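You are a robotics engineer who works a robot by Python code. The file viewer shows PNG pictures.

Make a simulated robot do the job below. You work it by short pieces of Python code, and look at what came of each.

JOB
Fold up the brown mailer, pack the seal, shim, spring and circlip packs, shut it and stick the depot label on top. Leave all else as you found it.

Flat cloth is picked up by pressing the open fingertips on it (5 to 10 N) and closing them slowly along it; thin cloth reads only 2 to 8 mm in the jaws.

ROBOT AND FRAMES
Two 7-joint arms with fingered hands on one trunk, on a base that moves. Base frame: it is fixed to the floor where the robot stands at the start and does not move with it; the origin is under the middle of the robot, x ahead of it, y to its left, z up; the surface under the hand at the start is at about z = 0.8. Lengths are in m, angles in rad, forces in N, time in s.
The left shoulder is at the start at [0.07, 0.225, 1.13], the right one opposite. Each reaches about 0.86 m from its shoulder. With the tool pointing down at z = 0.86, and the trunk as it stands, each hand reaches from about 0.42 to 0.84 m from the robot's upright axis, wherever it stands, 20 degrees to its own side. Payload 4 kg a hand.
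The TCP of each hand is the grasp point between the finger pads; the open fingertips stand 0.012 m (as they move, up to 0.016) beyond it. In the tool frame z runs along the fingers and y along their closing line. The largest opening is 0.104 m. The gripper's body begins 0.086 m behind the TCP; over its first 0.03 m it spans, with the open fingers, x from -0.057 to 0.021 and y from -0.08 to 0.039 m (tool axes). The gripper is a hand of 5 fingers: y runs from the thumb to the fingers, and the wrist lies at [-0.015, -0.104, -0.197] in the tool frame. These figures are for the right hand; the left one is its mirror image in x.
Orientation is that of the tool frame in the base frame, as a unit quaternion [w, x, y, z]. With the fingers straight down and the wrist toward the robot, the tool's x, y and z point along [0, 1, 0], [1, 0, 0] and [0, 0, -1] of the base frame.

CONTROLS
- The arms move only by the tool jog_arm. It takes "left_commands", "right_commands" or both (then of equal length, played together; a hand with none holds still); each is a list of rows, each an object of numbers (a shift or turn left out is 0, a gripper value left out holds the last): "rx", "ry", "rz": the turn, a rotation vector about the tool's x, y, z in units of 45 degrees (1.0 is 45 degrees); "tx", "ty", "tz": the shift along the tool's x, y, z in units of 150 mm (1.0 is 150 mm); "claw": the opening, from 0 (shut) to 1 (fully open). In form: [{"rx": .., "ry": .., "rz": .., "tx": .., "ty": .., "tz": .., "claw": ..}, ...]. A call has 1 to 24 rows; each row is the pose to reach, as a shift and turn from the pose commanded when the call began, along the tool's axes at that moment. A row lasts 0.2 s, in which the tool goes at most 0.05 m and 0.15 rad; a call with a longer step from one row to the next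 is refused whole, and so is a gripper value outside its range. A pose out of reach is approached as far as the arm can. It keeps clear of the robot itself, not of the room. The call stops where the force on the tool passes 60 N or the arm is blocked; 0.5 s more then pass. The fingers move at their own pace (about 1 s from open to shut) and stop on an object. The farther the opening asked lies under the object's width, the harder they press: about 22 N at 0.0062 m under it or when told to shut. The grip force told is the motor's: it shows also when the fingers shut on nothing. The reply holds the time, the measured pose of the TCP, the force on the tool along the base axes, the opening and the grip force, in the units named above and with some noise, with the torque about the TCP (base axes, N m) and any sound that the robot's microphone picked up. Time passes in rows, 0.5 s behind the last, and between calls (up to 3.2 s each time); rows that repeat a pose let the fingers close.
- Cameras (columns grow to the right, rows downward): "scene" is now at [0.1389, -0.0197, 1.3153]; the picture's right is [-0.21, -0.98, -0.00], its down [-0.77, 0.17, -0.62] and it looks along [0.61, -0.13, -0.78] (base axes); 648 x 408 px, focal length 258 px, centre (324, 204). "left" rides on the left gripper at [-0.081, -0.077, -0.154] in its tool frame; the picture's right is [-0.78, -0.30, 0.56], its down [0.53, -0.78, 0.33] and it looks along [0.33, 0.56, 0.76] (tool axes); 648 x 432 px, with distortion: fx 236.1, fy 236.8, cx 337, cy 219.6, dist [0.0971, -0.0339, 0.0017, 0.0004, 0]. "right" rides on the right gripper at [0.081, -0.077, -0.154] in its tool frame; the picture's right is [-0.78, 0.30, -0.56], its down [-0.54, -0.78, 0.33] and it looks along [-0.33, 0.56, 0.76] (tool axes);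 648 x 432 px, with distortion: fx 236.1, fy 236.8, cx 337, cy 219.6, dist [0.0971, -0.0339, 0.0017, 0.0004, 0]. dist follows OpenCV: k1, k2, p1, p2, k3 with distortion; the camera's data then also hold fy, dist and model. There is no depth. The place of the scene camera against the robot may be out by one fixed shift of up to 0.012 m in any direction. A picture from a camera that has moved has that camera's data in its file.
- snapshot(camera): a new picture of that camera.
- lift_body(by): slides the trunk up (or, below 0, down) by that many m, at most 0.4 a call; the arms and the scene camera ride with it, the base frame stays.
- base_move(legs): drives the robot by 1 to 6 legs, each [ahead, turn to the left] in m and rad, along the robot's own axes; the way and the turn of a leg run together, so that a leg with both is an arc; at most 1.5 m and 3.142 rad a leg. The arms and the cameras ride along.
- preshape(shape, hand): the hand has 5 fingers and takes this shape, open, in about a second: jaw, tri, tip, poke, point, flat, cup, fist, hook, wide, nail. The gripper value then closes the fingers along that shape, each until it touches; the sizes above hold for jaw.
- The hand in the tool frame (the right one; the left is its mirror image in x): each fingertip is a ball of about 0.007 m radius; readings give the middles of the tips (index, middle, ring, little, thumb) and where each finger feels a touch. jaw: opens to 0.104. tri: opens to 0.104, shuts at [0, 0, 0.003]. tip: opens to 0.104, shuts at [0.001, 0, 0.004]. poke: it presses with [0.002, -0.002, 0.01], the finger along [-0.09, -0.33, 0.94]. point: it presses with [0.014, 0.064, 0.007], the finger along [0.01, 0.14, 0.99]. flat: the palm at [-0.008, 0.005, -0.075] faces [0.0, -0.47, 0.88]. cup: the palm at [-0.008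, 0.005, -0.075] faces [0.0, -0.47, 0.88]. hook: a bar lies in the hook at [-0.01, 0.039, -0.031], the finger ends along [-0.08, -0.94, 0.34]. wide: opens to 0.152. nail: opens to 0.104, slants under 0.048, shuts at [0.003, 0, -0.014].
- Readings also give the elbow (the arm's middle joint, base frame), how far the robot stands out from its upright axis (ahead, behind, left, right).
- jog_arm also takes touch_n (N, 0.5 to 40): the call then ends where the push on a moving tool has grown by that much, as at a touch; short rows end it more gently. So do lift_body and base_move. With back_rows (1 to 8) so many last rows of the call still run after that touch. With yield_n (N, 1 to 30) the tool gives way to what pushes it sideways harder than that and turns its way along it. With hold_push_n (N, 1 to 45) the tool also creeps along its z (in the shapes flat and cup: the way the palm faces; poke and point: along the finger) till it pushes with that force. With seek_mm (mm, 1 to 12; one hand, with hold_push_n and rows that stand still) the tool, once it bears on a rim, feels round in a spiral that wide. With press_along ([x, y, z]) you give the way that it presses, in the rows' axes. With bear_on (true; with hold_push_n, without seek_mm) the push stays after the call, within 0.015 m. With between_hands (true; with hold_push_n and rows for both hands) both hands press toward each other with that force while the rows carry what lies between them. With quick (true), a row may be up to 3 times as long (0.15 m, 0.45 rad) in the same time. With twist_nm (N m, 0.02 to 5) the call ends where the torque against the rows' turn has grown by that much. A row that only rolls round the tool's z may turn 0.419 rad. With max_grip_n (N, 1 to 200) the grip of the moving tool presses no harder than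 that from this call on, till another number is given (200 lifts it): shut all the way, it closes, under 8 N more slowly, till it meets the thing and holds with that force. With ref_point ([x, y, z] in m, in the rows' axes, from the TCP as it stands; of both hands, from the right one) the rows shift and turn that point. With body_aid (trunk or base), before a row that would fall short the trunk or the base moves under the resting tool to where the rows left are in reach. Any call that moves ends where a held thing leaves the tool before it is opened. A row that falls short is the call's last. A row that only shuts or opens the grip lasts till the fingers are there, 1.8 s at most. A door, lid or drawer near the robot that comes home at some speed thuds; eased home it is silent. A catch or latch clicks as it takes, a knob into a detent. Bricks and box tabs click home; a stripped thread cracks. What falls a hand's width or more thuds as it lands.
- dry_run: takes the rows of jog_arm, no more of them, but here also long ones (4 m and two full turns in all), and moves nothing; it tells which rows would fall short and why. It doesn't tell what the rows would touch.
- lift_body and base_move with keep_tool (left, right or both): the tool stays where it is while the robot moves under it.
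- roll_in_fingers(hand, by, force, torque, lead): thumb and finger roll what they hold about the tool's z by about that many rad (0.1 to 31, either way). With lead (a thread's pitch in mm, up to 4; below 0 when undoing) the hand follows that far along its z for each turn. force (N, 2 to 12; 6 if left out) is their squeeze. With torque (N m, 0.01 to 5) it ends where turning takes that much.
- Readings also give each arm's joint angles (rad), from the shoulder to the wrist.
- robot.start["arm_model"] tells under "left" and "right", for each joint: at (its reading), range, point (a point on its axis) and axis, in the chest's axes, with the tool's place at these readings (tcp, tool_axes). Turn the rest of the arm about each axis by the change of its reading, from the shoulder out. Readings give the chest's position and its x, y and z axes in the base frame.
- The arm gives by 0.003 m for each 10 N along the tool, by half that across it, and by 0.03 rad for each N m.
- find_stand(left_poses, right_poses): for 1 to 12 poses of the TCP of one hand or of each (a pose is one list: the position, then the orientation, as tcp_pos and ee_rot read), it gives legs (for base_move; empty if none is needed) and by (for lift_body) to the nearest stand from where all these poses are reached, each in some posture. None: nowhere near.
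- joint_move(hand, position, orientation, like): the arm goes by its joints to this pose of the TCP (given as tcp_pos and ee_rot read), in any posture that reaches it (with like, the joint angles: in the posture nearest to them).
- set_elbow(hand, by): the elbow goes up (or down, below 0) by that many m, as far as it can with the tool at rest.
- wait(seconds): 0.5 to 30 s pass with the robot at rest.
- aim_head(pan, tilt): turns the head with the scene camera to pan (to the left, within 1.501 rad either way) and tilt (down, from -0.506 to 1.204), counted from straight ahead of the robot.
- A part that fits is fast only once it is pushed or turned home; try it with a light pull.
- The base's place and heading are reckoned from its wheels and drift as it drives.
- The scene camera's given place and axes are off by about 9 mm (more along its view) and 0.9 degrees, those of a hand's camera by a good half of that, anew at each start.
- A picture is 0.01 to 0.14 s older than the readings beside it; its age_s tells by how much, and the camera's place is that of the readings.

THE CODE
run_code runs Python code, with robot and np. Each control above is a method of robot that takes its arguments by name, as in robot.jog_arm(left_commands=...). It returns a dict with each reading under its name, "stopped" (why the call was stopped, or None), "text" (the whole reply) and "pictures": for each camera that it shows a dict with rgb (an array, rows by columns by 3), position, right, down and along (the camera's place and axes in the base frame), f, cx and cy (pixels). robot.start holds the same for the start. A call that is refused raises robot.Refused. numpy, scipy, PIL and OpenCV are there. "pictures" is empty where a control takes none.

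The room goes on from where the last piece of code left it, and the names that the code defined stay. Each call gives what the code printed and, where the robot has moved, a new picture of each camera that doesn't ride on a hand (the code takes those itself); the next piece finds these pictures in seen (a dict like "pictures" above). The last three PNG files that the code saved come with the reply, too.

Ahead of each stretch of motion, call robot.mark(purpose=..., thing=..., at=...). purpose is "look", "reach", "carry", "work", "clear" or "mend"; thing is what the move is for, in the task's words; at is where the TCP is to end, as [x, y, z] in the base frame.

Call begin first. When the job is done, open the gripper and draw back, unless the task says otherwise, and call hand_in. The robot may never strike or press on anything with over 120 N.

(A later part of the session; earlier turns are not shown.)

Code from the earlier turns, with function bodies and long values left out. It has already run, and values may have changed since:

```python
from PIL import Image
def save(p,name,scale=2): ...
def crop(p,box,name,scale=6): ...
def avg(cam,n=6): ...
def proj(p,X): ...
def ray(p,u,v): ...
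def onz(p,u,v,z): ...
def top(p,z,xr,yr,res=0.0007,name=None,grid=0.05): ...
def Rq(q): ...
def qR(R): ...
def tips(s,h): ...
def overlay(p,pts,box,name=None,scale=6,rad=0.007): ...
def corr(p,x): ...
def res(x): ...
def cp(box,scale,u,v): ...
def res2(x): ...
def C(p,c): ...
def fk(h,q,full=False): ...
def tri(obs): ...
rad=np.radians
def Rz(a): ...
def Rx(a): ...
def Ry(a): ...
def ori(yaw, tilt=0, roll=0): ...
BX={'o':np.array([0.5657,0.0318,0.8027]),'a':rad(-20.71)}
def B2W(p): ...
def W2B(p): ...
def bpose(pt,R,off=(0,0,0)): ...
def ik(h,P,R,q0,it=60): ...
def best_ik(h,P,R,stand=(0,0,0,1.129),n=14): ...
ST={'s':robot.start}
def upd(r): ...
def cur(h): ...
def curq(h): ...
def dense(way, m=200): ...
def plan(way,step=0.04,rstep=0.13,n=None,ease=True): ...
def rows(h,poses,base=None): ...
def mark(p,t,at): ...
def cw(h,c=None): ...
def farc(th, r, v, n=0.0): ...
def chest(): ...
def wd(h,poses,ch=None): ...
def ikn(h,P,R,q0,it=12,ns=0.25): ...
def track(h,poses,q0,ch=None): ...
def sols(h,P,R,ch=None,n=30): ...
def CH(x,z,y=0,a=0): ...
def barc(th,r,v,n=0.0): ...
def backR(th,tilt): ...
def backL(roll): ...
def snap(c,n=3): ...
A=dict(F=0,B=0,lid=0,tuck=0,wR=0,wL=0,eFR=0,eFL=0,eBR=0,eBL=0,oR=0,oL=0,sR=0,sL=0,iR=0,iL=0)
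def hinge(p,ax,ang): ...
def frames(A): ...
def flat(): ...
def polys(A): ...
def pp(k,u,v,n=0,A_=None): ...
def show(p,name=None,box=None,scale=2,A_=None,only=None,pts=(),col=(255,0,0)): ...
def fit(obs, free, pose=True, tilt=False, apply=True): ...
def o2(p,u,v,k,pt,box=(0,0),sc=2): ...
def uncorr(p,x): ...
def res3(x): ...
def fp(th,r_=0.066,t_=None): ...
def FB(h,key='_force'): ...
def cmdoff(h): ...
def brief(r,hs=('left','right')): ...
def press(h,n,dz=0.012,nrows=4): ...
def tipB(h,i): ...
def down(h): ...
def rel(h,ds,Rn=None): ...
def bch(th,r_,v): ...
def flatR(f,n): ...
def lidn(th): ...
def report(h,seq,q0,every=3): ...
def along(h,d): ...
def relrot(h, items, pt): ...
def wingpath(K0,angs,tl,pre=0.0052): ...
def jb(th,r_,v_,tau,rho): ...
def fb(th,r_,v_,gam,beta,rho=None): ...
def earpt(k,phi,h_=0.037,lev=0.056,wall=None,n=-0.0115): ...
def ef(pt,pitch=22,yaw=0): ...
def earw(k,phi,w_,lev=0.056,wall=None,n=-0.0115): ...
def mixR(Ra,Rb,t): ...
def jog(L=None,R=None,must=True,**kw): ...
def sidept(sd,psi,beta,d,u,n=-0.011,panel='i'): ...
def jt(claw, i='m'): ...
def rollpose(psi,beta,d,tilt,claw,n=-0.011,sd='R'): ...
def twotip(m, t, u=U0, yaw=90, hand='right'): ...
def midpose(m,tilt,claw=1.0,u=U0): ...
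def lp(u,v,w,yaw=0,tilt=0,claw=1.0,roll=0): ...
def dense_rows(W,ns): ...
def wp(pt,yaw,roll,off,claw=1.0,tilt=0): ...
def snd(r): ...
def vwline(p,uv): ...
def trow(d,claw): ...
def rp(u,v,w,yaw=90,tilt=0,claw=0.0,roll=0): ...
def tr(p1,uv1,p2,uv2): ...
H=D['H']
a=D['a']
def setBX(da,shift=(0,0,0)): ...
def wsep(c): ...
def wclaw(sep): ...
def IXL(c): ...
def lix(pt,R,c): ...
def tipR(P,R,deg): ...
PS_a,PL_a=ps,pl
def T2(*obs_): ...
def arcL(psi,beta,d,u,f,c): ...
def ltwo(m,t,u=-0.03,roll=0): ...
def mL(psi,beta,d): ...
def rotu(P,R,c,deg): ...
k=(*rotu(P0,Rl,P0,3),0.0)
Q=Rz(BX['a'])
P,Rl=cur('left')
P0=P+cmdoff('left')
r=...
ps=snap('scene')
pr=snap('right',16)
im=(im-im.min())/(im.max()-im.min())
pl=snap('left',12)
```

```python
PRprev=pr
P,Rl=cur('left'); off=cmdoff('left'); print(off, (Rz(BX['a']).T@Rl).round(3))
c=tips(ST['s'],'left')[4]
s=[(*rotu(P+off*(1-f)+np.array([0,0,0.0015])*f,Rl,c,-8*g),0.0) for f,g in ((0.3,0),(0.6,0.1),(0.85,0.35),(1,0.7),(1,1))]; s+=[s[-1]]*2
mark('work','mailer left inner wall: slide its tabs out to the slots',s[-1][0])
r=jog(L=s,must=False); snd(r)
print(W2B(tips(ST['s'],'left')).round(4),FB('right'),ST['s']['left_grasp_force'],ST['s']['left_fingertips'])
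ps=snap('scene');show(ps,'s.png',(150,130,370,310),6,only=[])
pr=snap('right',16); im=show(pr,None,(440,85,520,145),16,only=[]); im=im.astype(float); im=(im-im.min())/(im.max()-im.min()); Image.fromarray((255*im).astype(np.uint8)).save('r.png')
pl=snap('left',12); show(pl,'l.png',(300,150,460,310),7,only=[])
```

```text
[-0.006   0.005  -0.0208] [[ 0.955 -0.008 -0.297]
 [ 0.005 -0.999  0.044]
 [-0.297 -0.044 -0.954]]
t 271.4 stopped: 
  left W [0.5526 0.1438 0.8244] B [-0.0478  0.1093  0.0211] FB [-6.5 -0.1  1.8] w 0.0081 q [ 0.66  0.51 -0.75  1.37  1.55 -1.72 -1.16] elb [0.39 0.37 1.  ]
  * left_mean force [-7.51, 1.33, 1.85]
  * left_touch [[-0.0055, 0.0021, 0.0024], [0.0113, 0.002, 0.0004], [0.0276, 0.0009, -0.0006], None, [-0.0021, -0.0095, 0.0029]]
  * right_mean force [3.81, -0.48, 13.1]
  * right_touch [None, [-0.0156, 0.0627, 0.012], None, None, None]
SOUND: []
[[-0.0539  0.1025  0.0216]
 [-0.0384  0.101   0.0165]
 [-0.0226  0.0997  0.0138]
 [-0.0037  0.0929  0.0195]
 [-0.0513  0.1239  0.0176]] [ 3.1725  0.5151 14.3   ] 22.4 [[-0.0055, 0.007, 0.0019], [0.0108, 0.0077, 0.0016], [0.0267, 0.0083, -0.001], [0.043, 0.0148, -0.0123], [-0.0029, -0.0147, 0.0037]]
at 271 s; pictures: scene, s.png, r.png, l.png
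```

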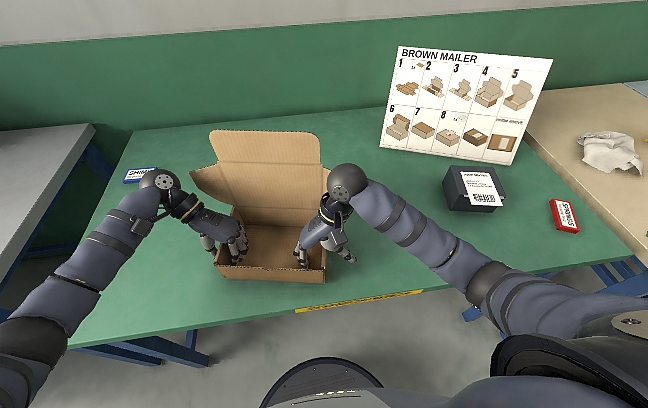

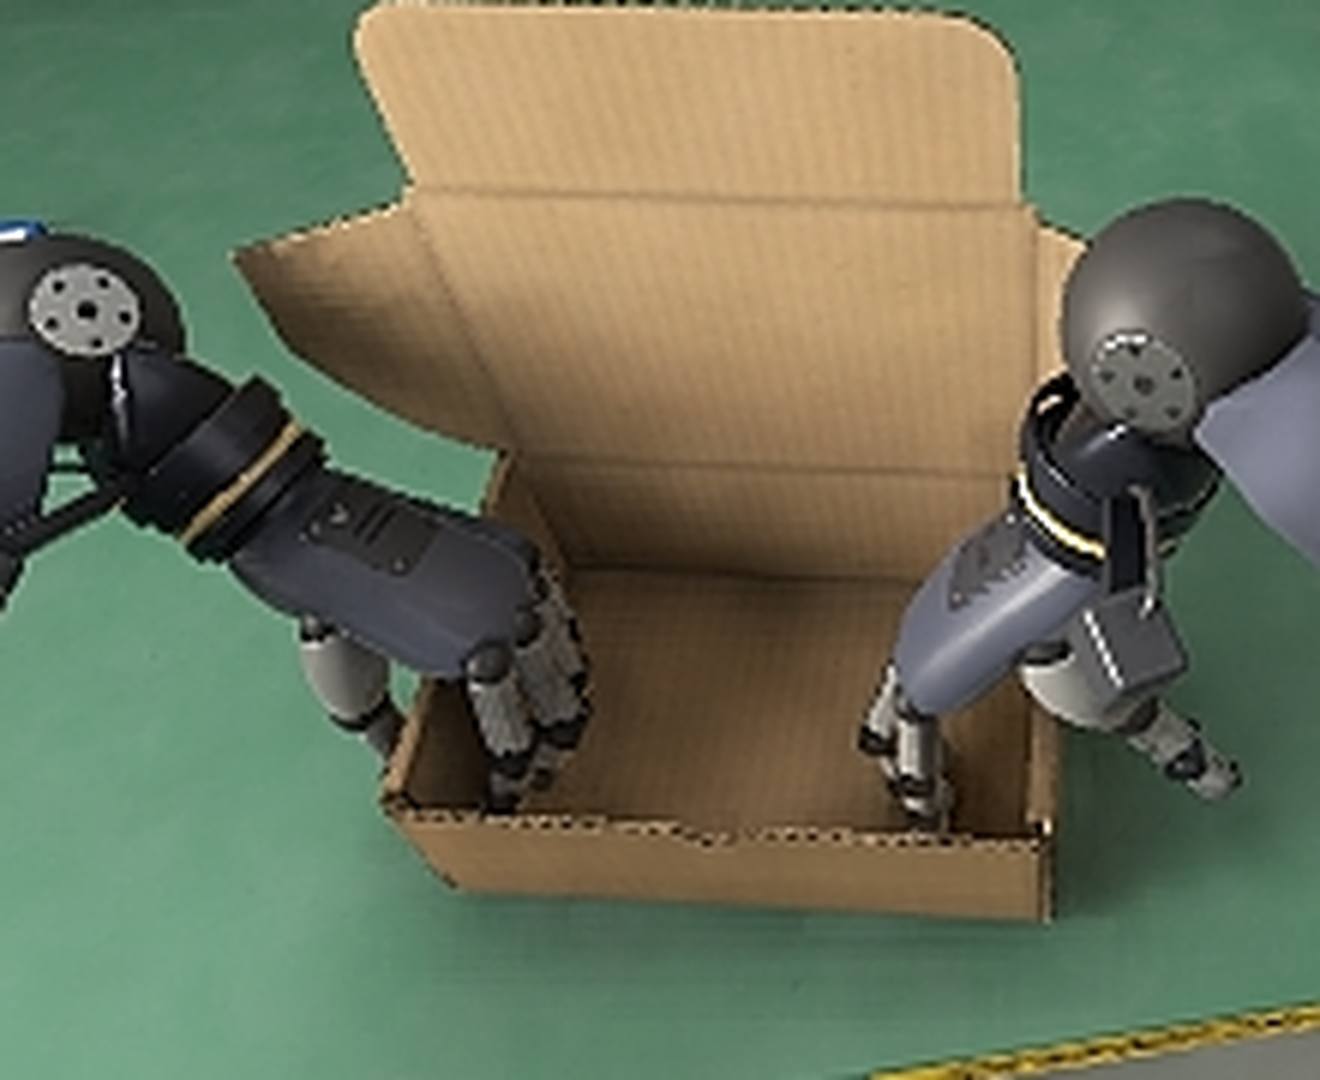

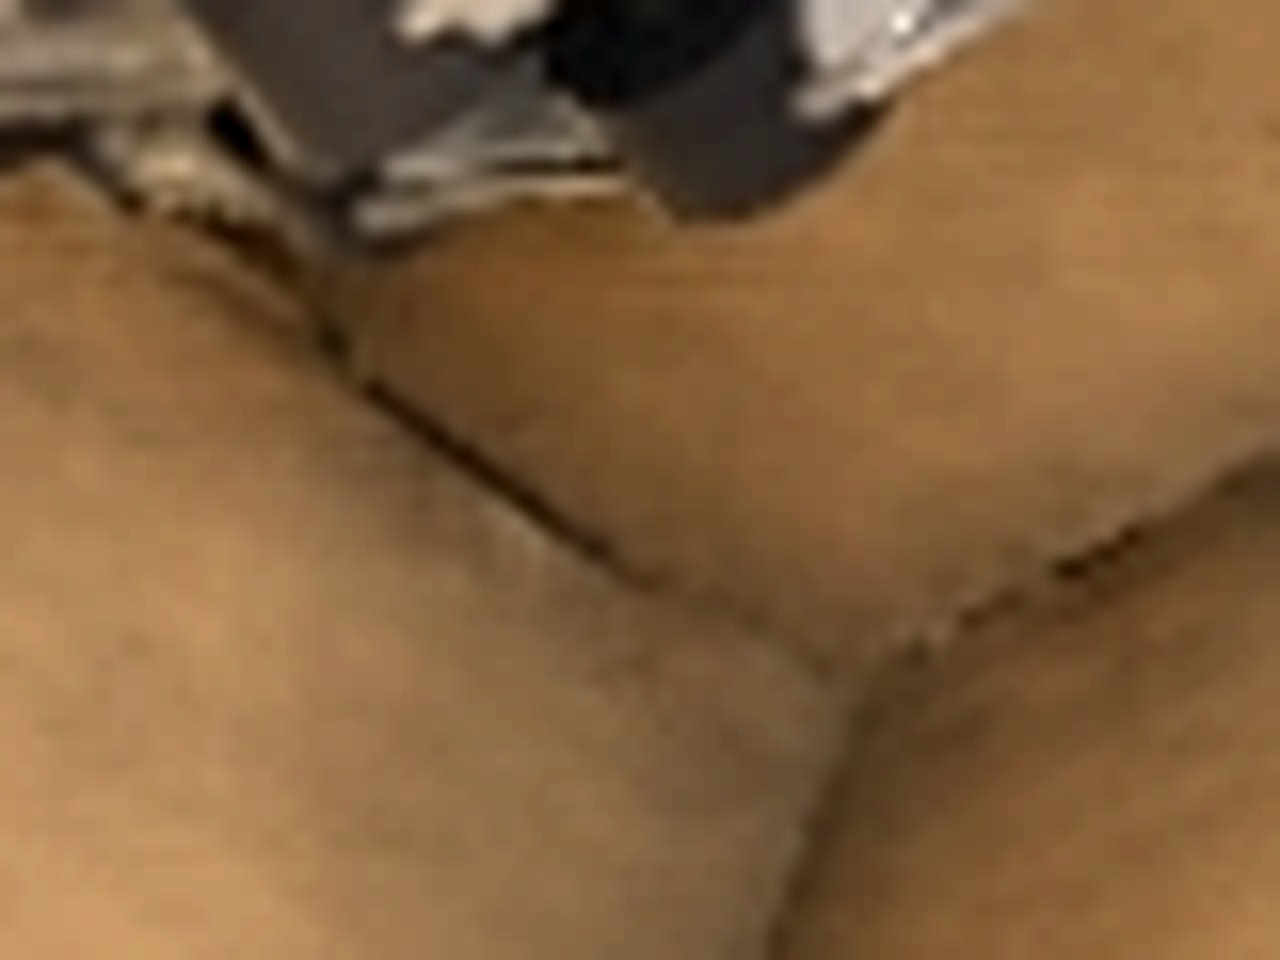

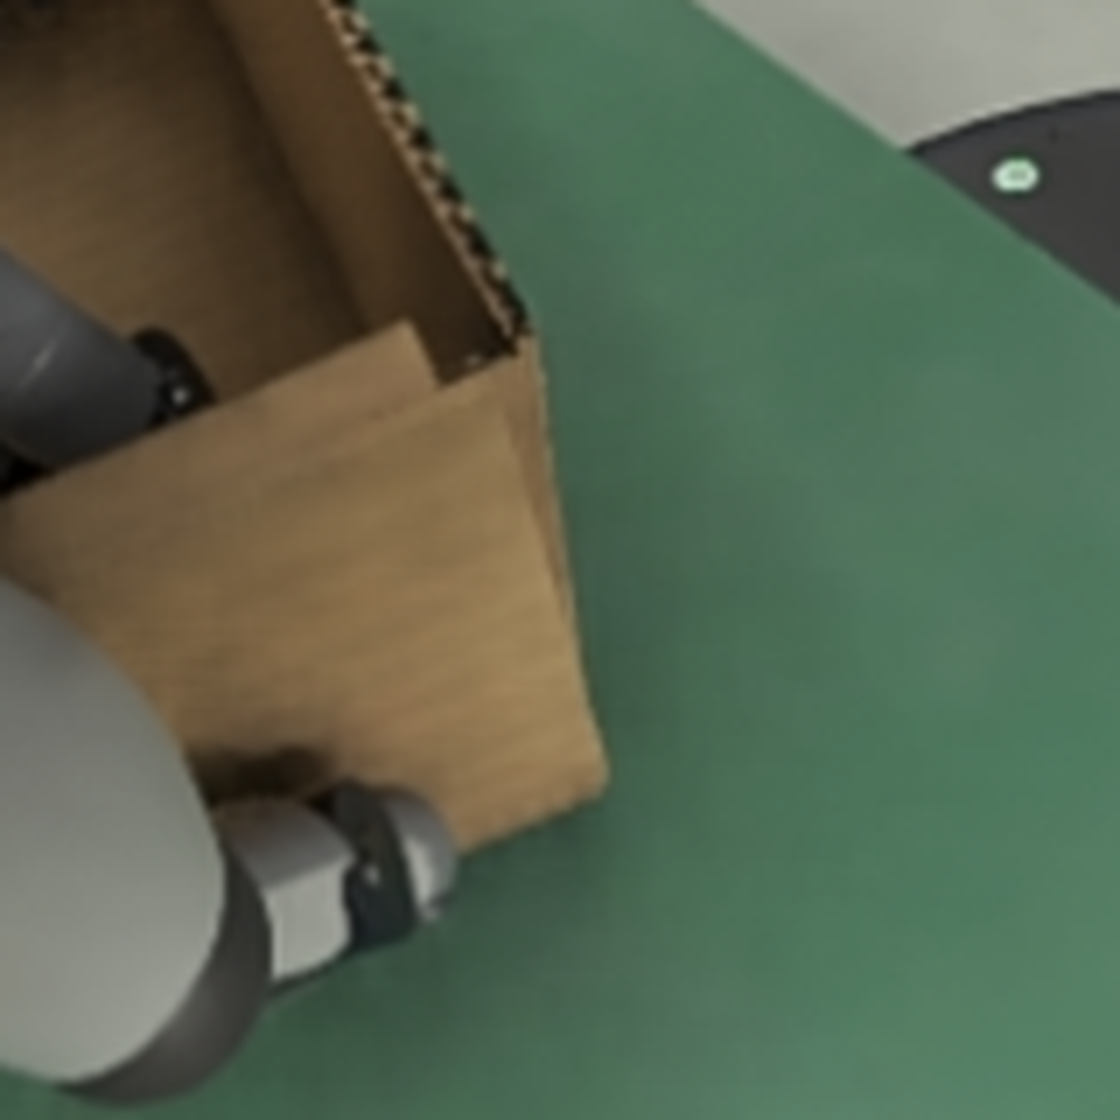

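```python
P,Rl=cur('left'); off=cmdoff('left'); print(off,(Rz(BX['a']).T@Rl).round(3))
b6=lp(-0.052,0.1095,0.027,-90,-7,0.0,-25)
s=dense_rows([(P+off,Rl,0.0),b6],[3])
mark('work','mailer left inner wall: press its top down until the tabs click',b6[0]+[0,0,-0.008])
r=jog(L=s+[b6]*8,hold_push_n=45,bear_on=True,press_along=(Rl.T@np.array([0,0,-1.])).tolist(),max_grip_n=11,must=False) if False else jog(L=s,max_grip_n=11,must=False); snd(r)
print(W2B(tips(ST['s'],'left')).round(4),ST['s']['left_fingertips'])
P,Rl=cur('left'); P0=P+cmdoff('left')*(np.linalg.norm(ST['s']['left_force'])>4)
r=jog(L=[(P0,Rl,0.0)]*9,hold_push_n=45,bear_on=True,press_along=(Rl.T@np.array([0,0,-1.])).tolist(),must=False); snd(r)
print(W2B(tips(ST['s'],'left')).round(4),FB('right'),ST['s']['left_grasp_force'],ST['s']['left_fingertips'],Rz(BX['a']).T@ST['s']['left_torque'],(Rz(BX['a']).T@cur('left')[1]).round(3))
ps=snap('scene');show(ps,'s.png',(150,130,370,310),6,only=[])
pr=snap('right',12); im=show(pr,None,(360,20,620,180),5,only=[]); Image.fromarray((255*(im/255.)**0.6).astype(np.uint8)).save('r.png')
pl=snap('left',6); show(pl,'l.png',(300,150,460,310),7,only=[])
```

```text
[ 0.0009  0.0022 -0.0011] [[ 0.943 -0.032 -0.332]
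 [-0.051 -0.997 -0.049]
 [-0.329  0.063 -0.942]]
t 272.6 stopped: 
  left W [0.5507 0.1443 0.8308] B [-0.0498  0.1093  0.0275] FB [-0.1  2.7  0.2] w 0.0102 q [ 0.73  0.47 -0.82  1.35  1.49 -1.79 -1.  ] elb [0.41 0.36 1.01]
  * left_touch [[-0.006, 0.0051, 0.0023], [0.0108, 0.0046, 0.0024], [0.0288, 0.0051, 0.0009], None, [-0.001, -0.0069, 0.002]]
  * right_touch [None, [-0.0149, 0.059, 0.0104], None, None, None]
SOUND: []
[[-0.0572  0.1015  0.0266]
 [-0.0415  0.0991  0.0202]
 [-0.0256  0.1003  0.0133]
 [-0.0066  0.0951  0.0194]
 [-0.052   0.1216  0.0263]] [[-0.0064, 0.008, 0.0034], [0.0104, 0.0106, 0.0021], [0.0278, 0.0097, 0.0014], [0.0421, 0.014, -0.0127], [-0.0012, -0.0121, 0.003]]
t 275.0 stopped: 
  left W [0.5552 0.1411 0.824 ] B [-0.0446  0.1073  0.0207] FB [-6.5  8.3 44. ] w 0.0116 q [ 0.72  0.48 -0.82  1.37  1.46 -1.74 -1.04] elb [0.4  0.36 1.  ]
  * left_mean force [-2.57, 8.26, 33.33]
  * left_still pressing with 45
  * left_touch [[-0.0046, 0.0018, 0.0026], None, [0.0276, 0.0035, -0.0006], None, [-0.0039, -0.0083, 0.0024]]
  * right_mean force [2.81, -3.52, 13.9]
  * right_touch [None, [-0.0157, 0.0626, 0.011], None, None, None]
SOUND: []
[[-0.0508  0.0998  0.0195]
 [-0.0346  0.0972  0.014 ]
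 [-0.0194  0.0984  0.0102]
 [-0.0003  0.0937  0.0154]
 [-0.0485  0.1204  0.0214]] [ 5.1006 -3.3232 13.6   ] 11.1 [[-0.0054, 0.0077, 0.0028], [0.0116, 0.0105, 0.0016], [0.0272, 0.0094, -0.0004], [0.0429, 0.0134, -0.0127], [-0.0036, -0.013, 0.0019]] [-0.0192 -2.5882 -0.06  ] [[ 0.929 -0.013 -0.371]
 [ 0.019 -0.996  0.083]
 [-0.371 -0.084 -0.925]]
at 275 s; pictures: scene, s.png, r.png, l.png
```

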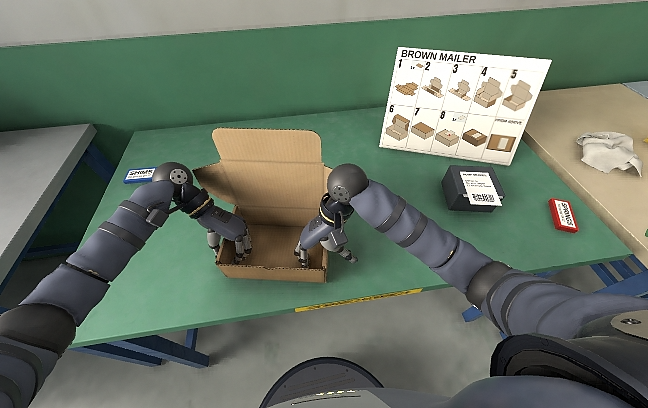

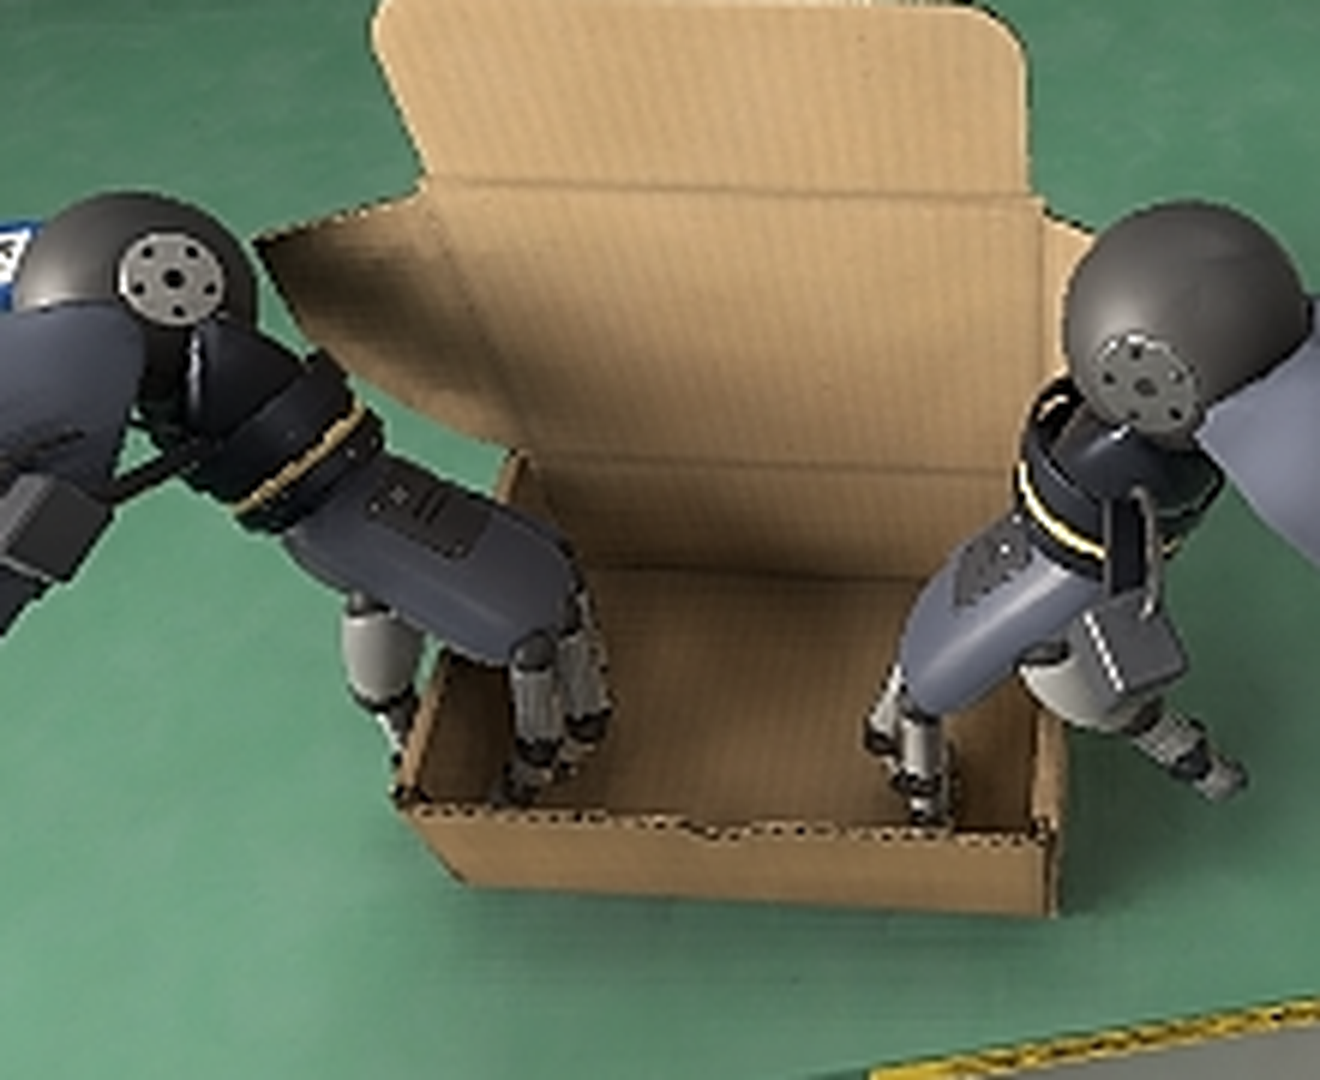

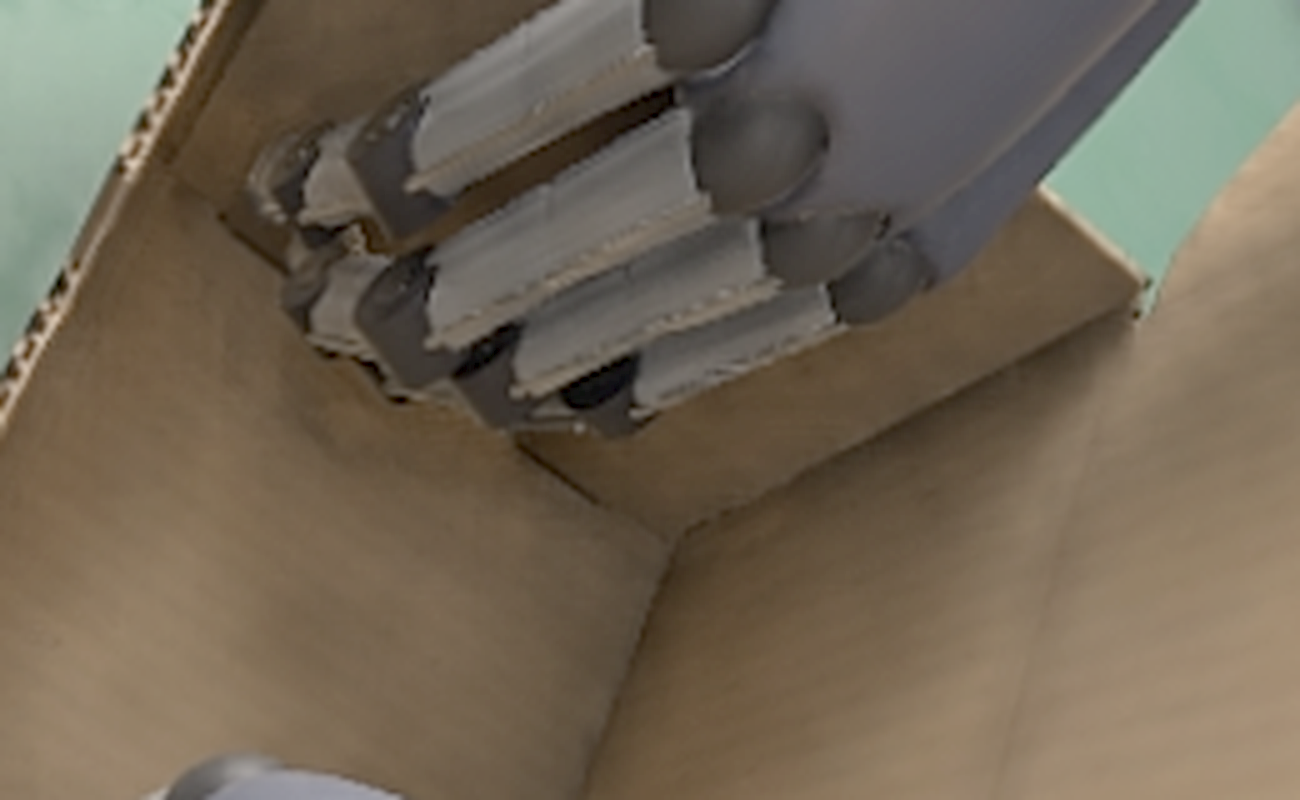

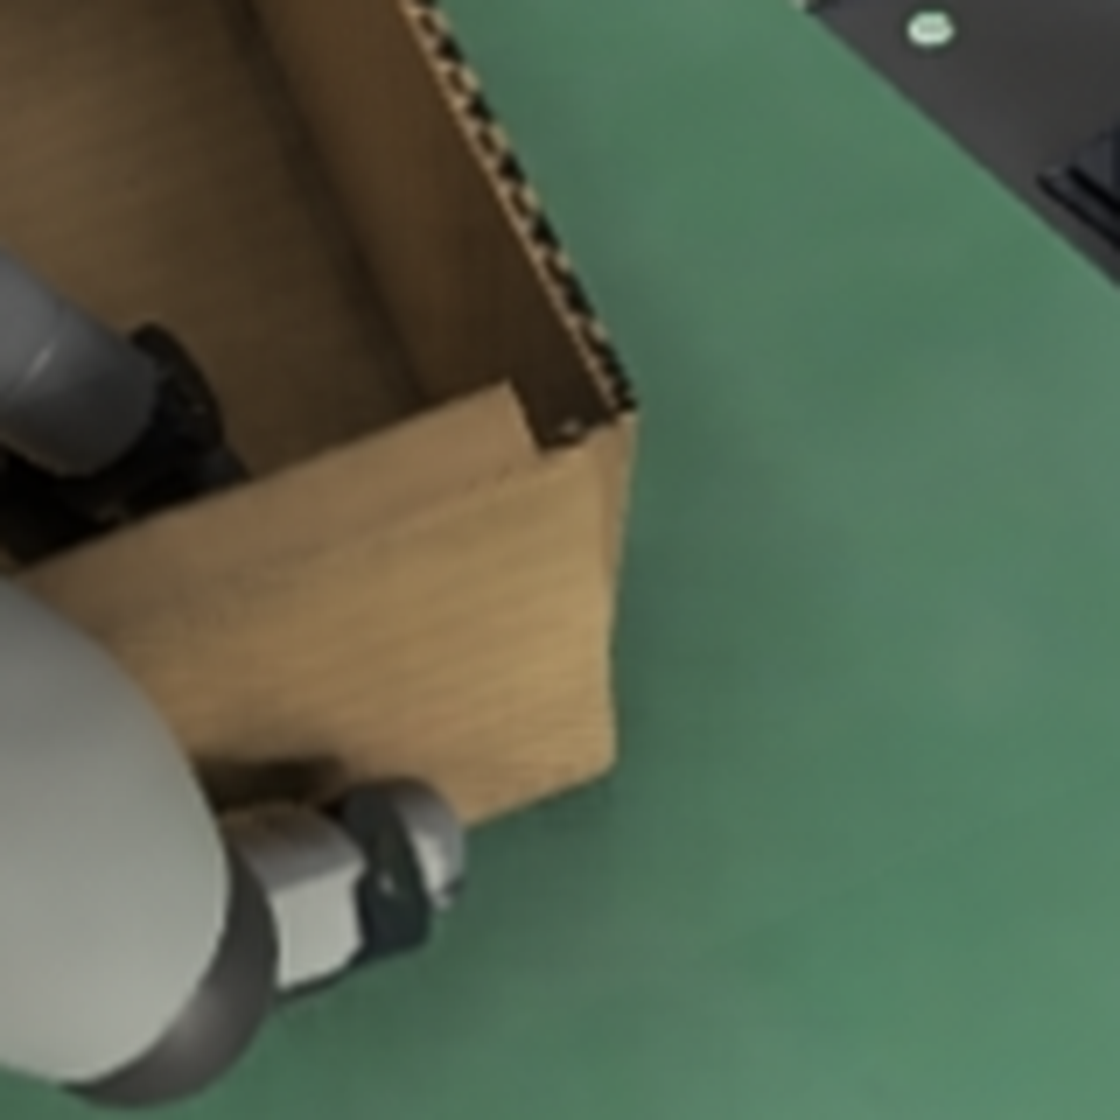

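```python
BX['o']=BX['o']+Rz(BX['a'])@np.array([0.004,-0.004,0]); BX['a']+=rad(-1.3)
print(W2B(tips(ST['s'],'right')).round(4),W2B(cur('right')[0]),W2B(tips(ST['s'],'left')).round(4))
P,Rl=cur('left'); off=cmdoff('left'); Pr,Rr=cur('right'); offr=cmdoff('right')
Q=Rz(BX['a'])
Ls=[(P+off*(1-f)+(np.array([0,0,0.004])+Q@np.array([-0.004,0.001,0]))*f,Rl,0.0) for f in (0.3,0.6,0.85,1,1,1,1)]
g=rp(-0.040,-0.1145,0.022,90,-6,0.0,10)
Rs=dense_rows([(Pr+offr,Rr,1.0),rp(-0.042,-0.115,0.034,90,-16,0.65,9),g],[2,4])+[g]
mark('mend','mailer: hold the right wall, ease the push on the left',g[0])
r=jog(L=Ls,R=Rs,must=False,max_grip_n=200); snd(r)
print(W2B(tips(ST['s'],'left')).round(4),W2B(tips(ST['s'],'right')).round(4),ST['s']['left_grasp_force'],ST['s']['right_grasp_force'])
ps=snap('scene');show(ps,'s.png',(150,130,370,310),6,only=['base'])
pr=snap('right',12); im=show(pr,None,(340,20,600,200),5,only=[]); Image.fromarray((255*(im/255.)**0.6).astype(np.uint8)).save('r.png')
```

```text
[[-0.0552 -0.0684  0.0119]
 [-0.0382 -0.0691  0.0082]
 [-0.0226 -0.0679  0.0081]
 [-0.0039 -0.0652  0.0235]
 [-0.0471 -0.179   0.0526]] [-0.048  -0.1228  0.0344] [[-0.0571  0.1025  0.0195]
 [-0.0409  0.1003  0.014 ]
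 [-0.0257  0.1019  0.0102]
 [-0.0065  0.0976  0.0154]
 [-0.0553  0.1231  0.0214]]
t 277.7 stopped: 
  left W [0.5572 0.1393 0.8308] B [-0.0487  0.109   0.0275] FB [-0.5  0.6  5.6] w 0.0074 q [ 0.75  0.45 -0.82  1.32  1.49 -1.8  -1.01] elb [0.41 0.36 1.01]
  right W [ 0.5058 -0.0781  0.8255] B [-0.0387 -0.1142  0.0222] FB [-0.8 -2.4 -0.1] w 0.0044 q [ 0.34  0.44 -0.61  1.92  1.01 -1.55 -0.45] elb [ 0.31 -0.36  0.94]
  * left_touch [[-0.0058, 0.0053, 0.0045], [0.0109, 0.0048, 0.0032], [0.0283, 0.0048, 0.0005], None, [-0.0032, -0.0043, 0.0019]]
  * right_touch [[0.0042, -0.0016, 0.0057], [-0.0115, -0.0007, 0.0026], [-0.0277, -0.0017, 0.0016], [-0.044, -0.0013, -0.0111], [-0.0005, -0.0108, 0.0016]]
  * heard click, click
SOUND: ['heard: click, click']
[[-0.0549  0.0993  0.0257]
 [-0.0402  0.0992  0.019 ]
 [-0.0239  0.0997  0.014 ]
 [-0.0059  0.096   0.02  ]
 [-0.052   0.1175  0.0282]] [[-0.044  -0.1117  0.0186]
 [-0.0288 -0.1093  0.017 ]
 [-0.0117 -0.1091  0.0152]
 [ 0.0063 -0.1079  0.0241]
 [-0.0388 -0.1306  0.0212]] 22.2 21.8
at 278 s; pictures: scene, s.png, r.png
```

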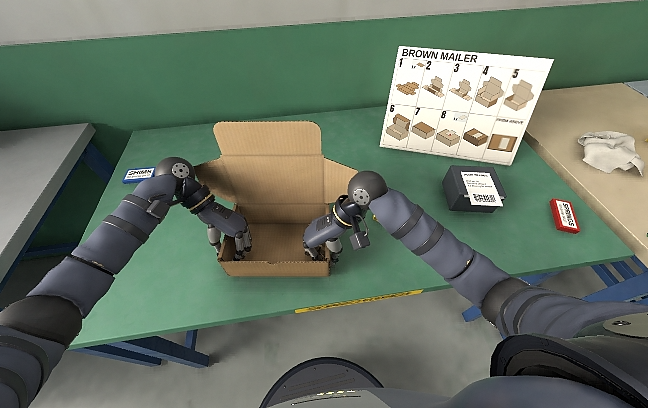

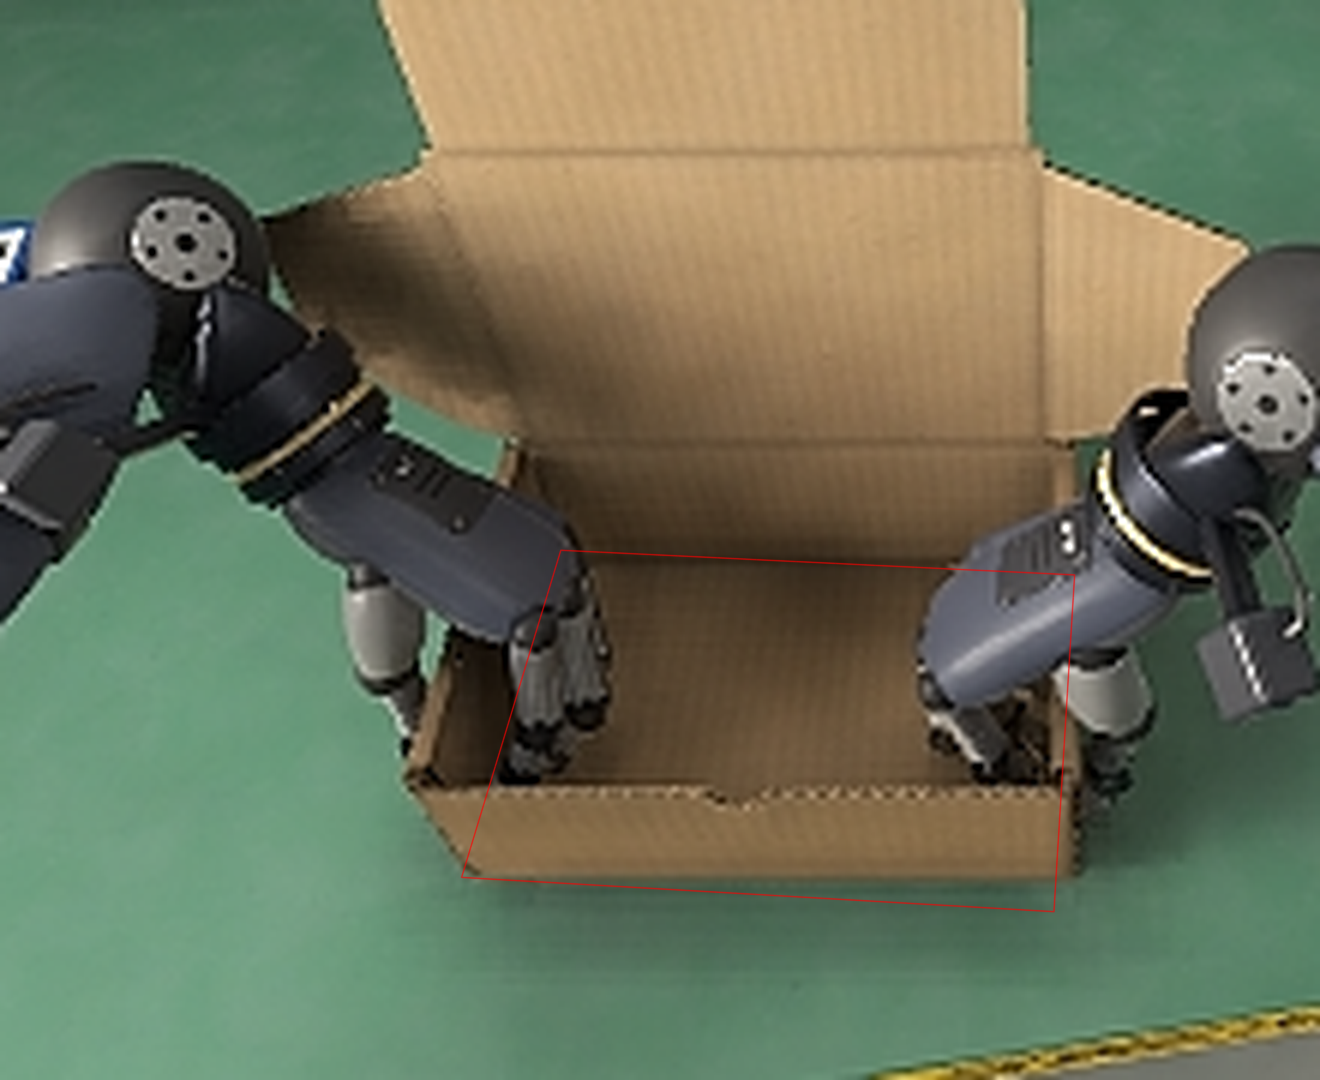

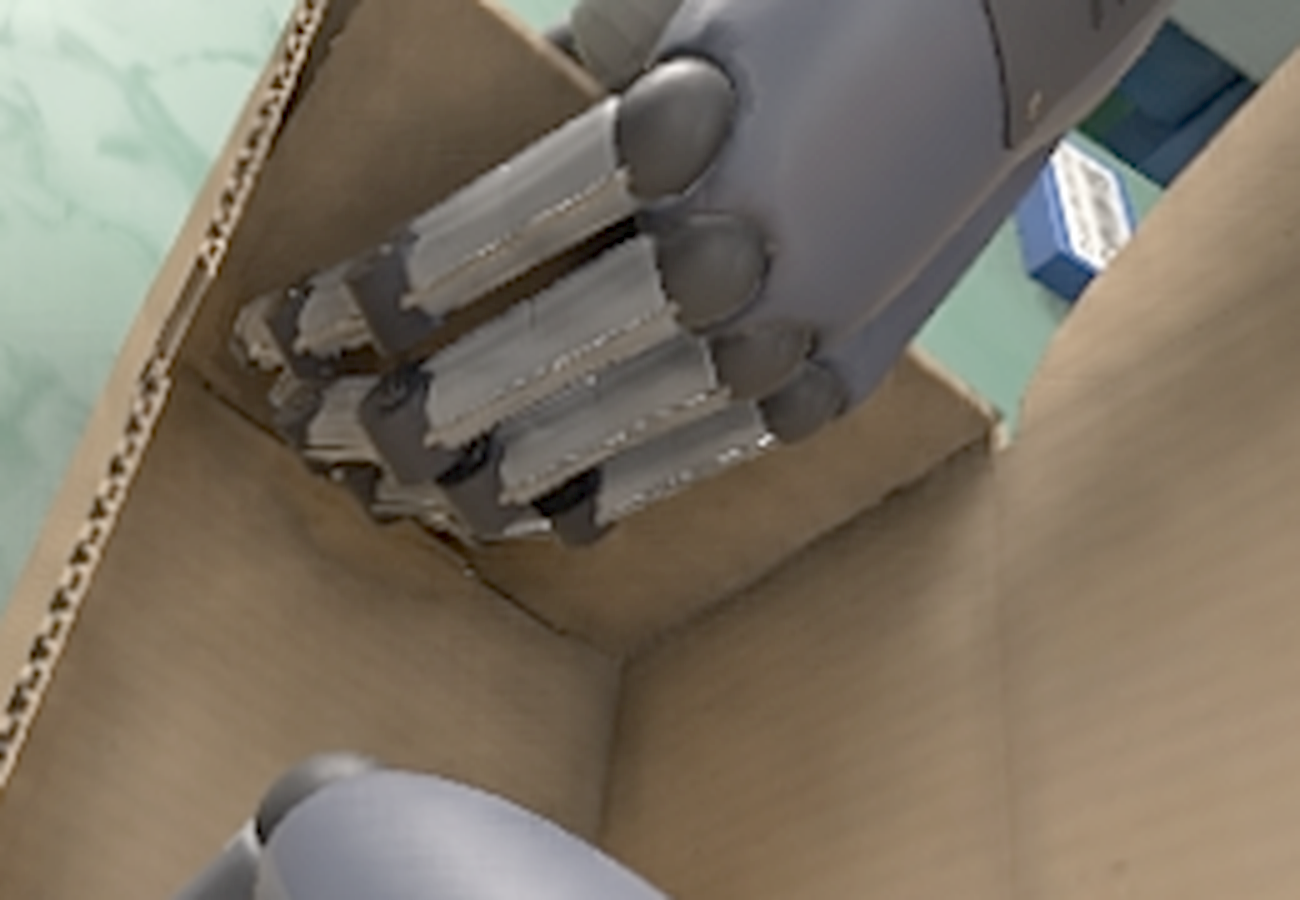

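```python
A.update(oL=90,sL=90,iL=90,eFL=90,eBL=90)
pl=snap('left');pr=snap('right')
show(ps,'s.png',(160,100,380,300),5.5,only=[])
show(pl,'l.png',None,2,only=[]); show(pr,'r.png',None,2,only=[])
print(flat()['wL'],flat()['lid'],flat()['tuck'])
```

```text
[(0.16, 0.106), (0.168, 0.13), (0.19, 0.158), (0.224, 0.18), (0.275, 0.18), (0.302, 0.106)] [(0.159, -0.106), (0.309, -0.106), (0.309, 0.106), (0.159, 0.106)] [(0.309, -0.101), (0.385, -0.101), (0.385, 0.101), (0.309, 0.101)]
at 278 s; pictures: s.png, l.png, r.png
```

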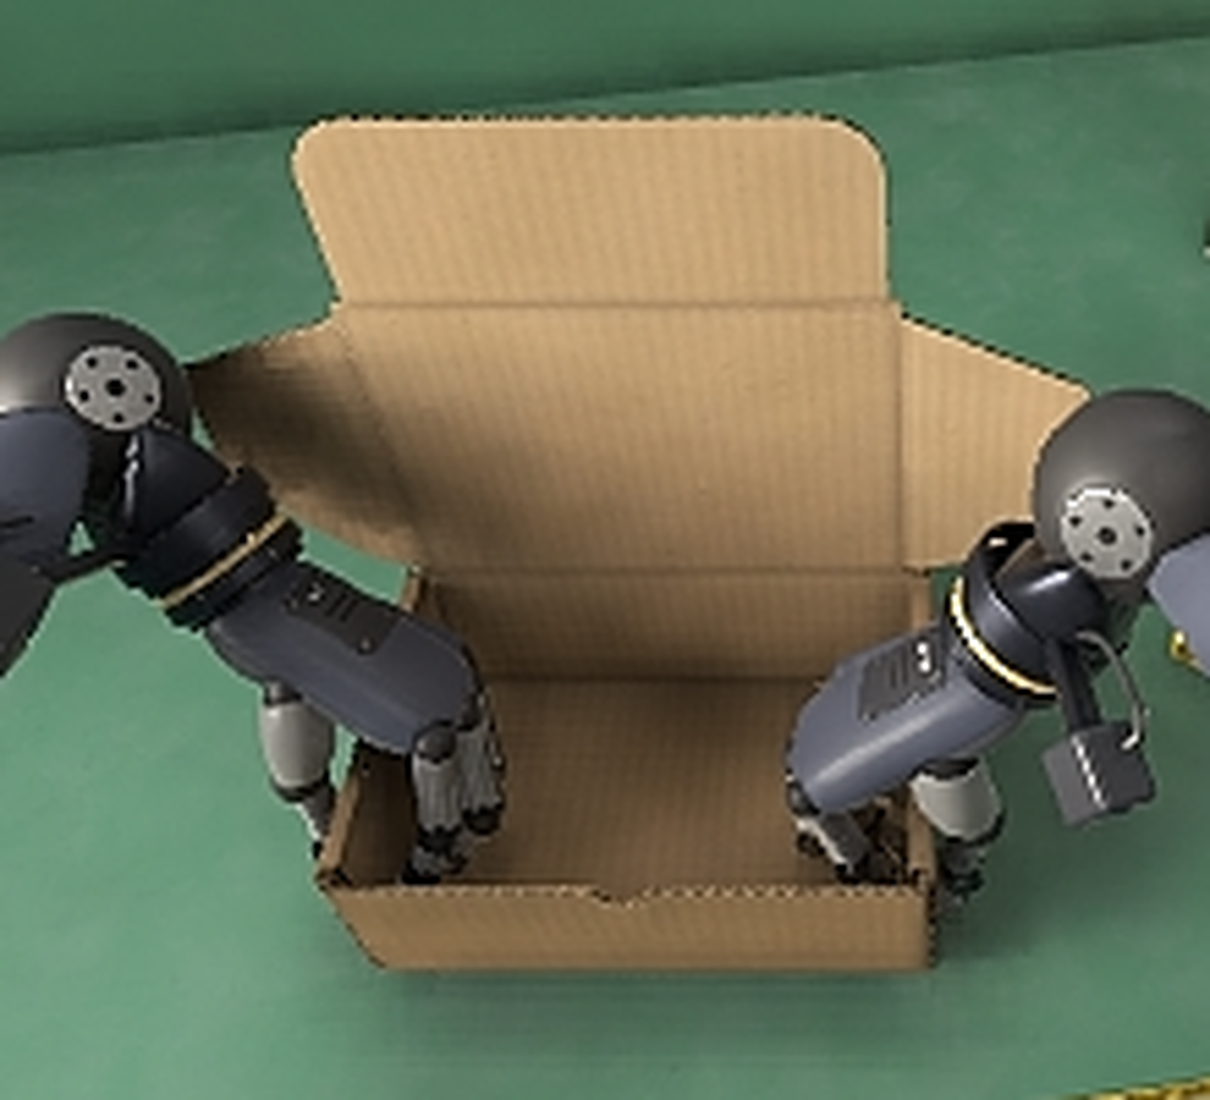

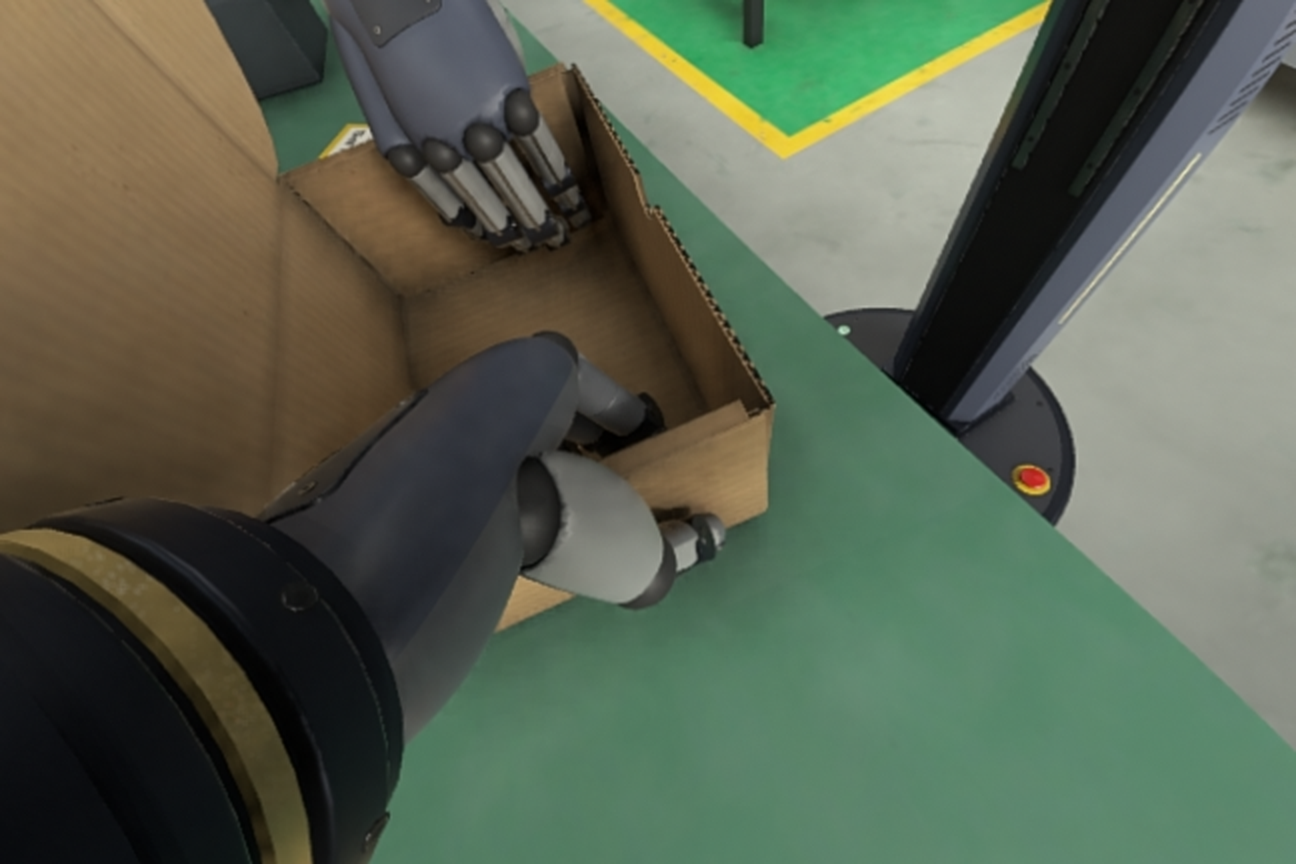

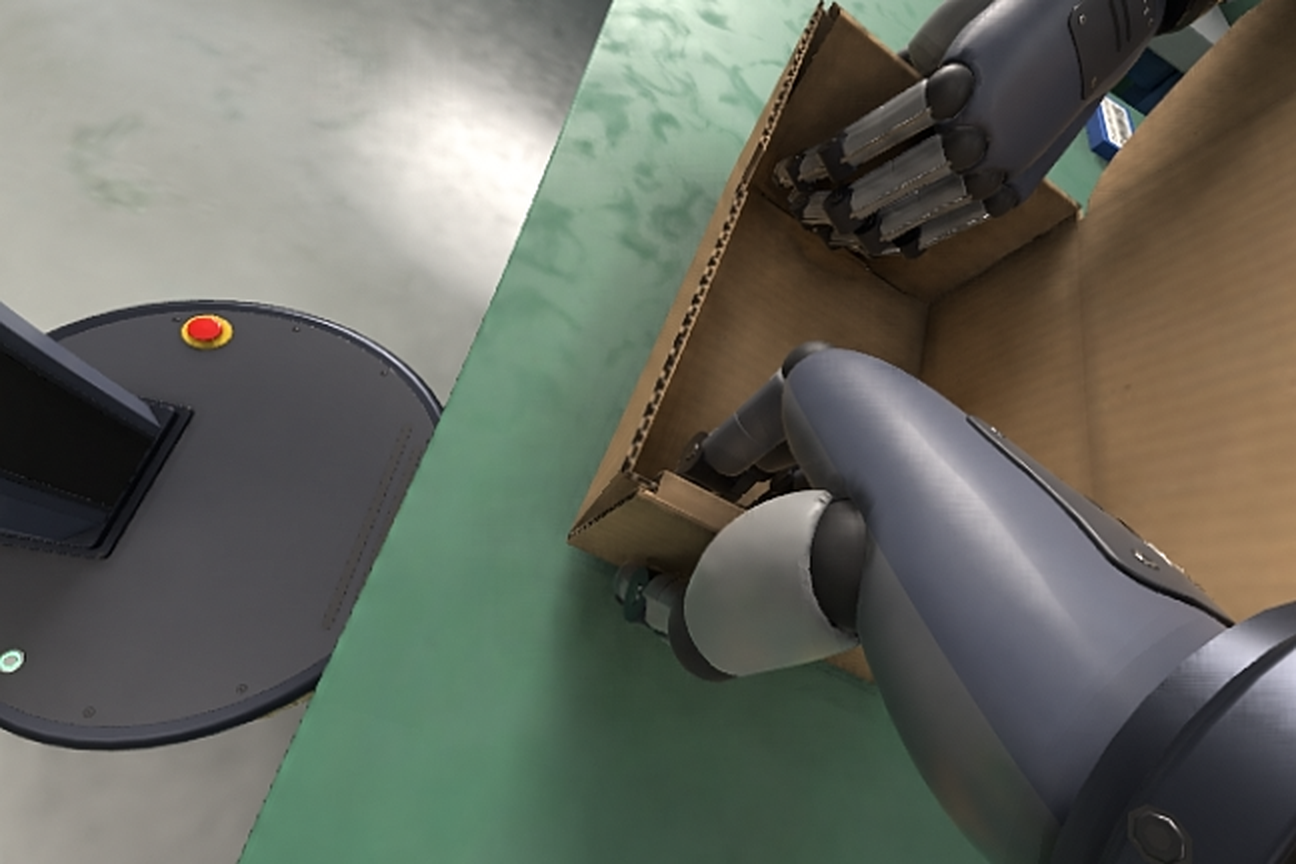

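```python
bs=(160,100); sc=5.5
obs=[o2(ps,385,967,'base',(-0.080,0.120,-0.002),bs,sc),o2(ps,933,967,'base',(-0.080,-0.120,-0.002),bs,sc),o2(pl,767,510,'base',(-0.080,0.120,-0.002)),o2(pr,569,541,'base',(-0.080,-0.120,-0.002)),
 o2(pl,402,294,'base',(0.077,-0.110)),o2(pr,928,302,'base',(0.077,0.110)),
 o2(ps,322,886,'F',(-a-H,0.1165,-0.0015),bs,sc),o2(ps,925,889,'F',(-a-H,-0.1165,-0.0015),bs,sc),o2(pl,773,407,'F',(-a-H,0.1165,-0.0015)),o2(pl,575,67,'F',(-a-H,-0.1165,-0.0015)),o2(pr,626,470,'F',(-a-H,-0.1165,-0.0015)),o2(pr,824,5,'F',(-a-H,0.1165,-0.0015)),
 o2(ps,335,303,'lid',(0.309,0.106),bs,sc),o2(ps,902,303,'lid',(0.309,-0.106),bs,sc),o2(pl,279,178,'B',(0.159,-0.108)),o2(pr,1083,222,'B',(0.159,0.108)),o2(ps,185,368,'wL',(0.275,0.18),bs,sc),o2(ps,1088,392,'wR',(0.275,-0.18),bs,sc)]
x=fit(obs,['F','B','lid','wL','wR'],tilt=True,apply=False)
Image.fromarray(np.hstack([show(PS_a,None,(115,158,170,192),12,only=[]),show(PL_a,None,(70,70,190,125),408/55,only=[])[:408]])).save('a.png')
Image.fromarray(show(PL_a,None,(305,58,380,100),14,only=[])).save('b.png')
```

```text
shift [ 0.0031 -0.0054  0.0041] yaw,pitch,roll [ 2.9  2.3 -0.2] {'F': np.float64(88.6), 'B': np.float64(91.4), 'lid': np.float64(-3.6), 'wL': np.float64(-3.6), 'wR': np.float64(9.0)} res [-1.5  1.1  0.5  1.8 -0.1  1.4 -8.6 -0.8 -5.6  2.1  1.7  4.6 -0.3 -0.1  0.5 -0.  -3.   1.8 -2.9 -4.  -5.8  0.9 -0.7 -2.5  0.2  0.1 -0.3 -0.1 -1.9
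  1.1 -2.8 -1.4 -0.7 -0.4  0.6  0.1]
at 278 s; pictures: a.png, b.png
```

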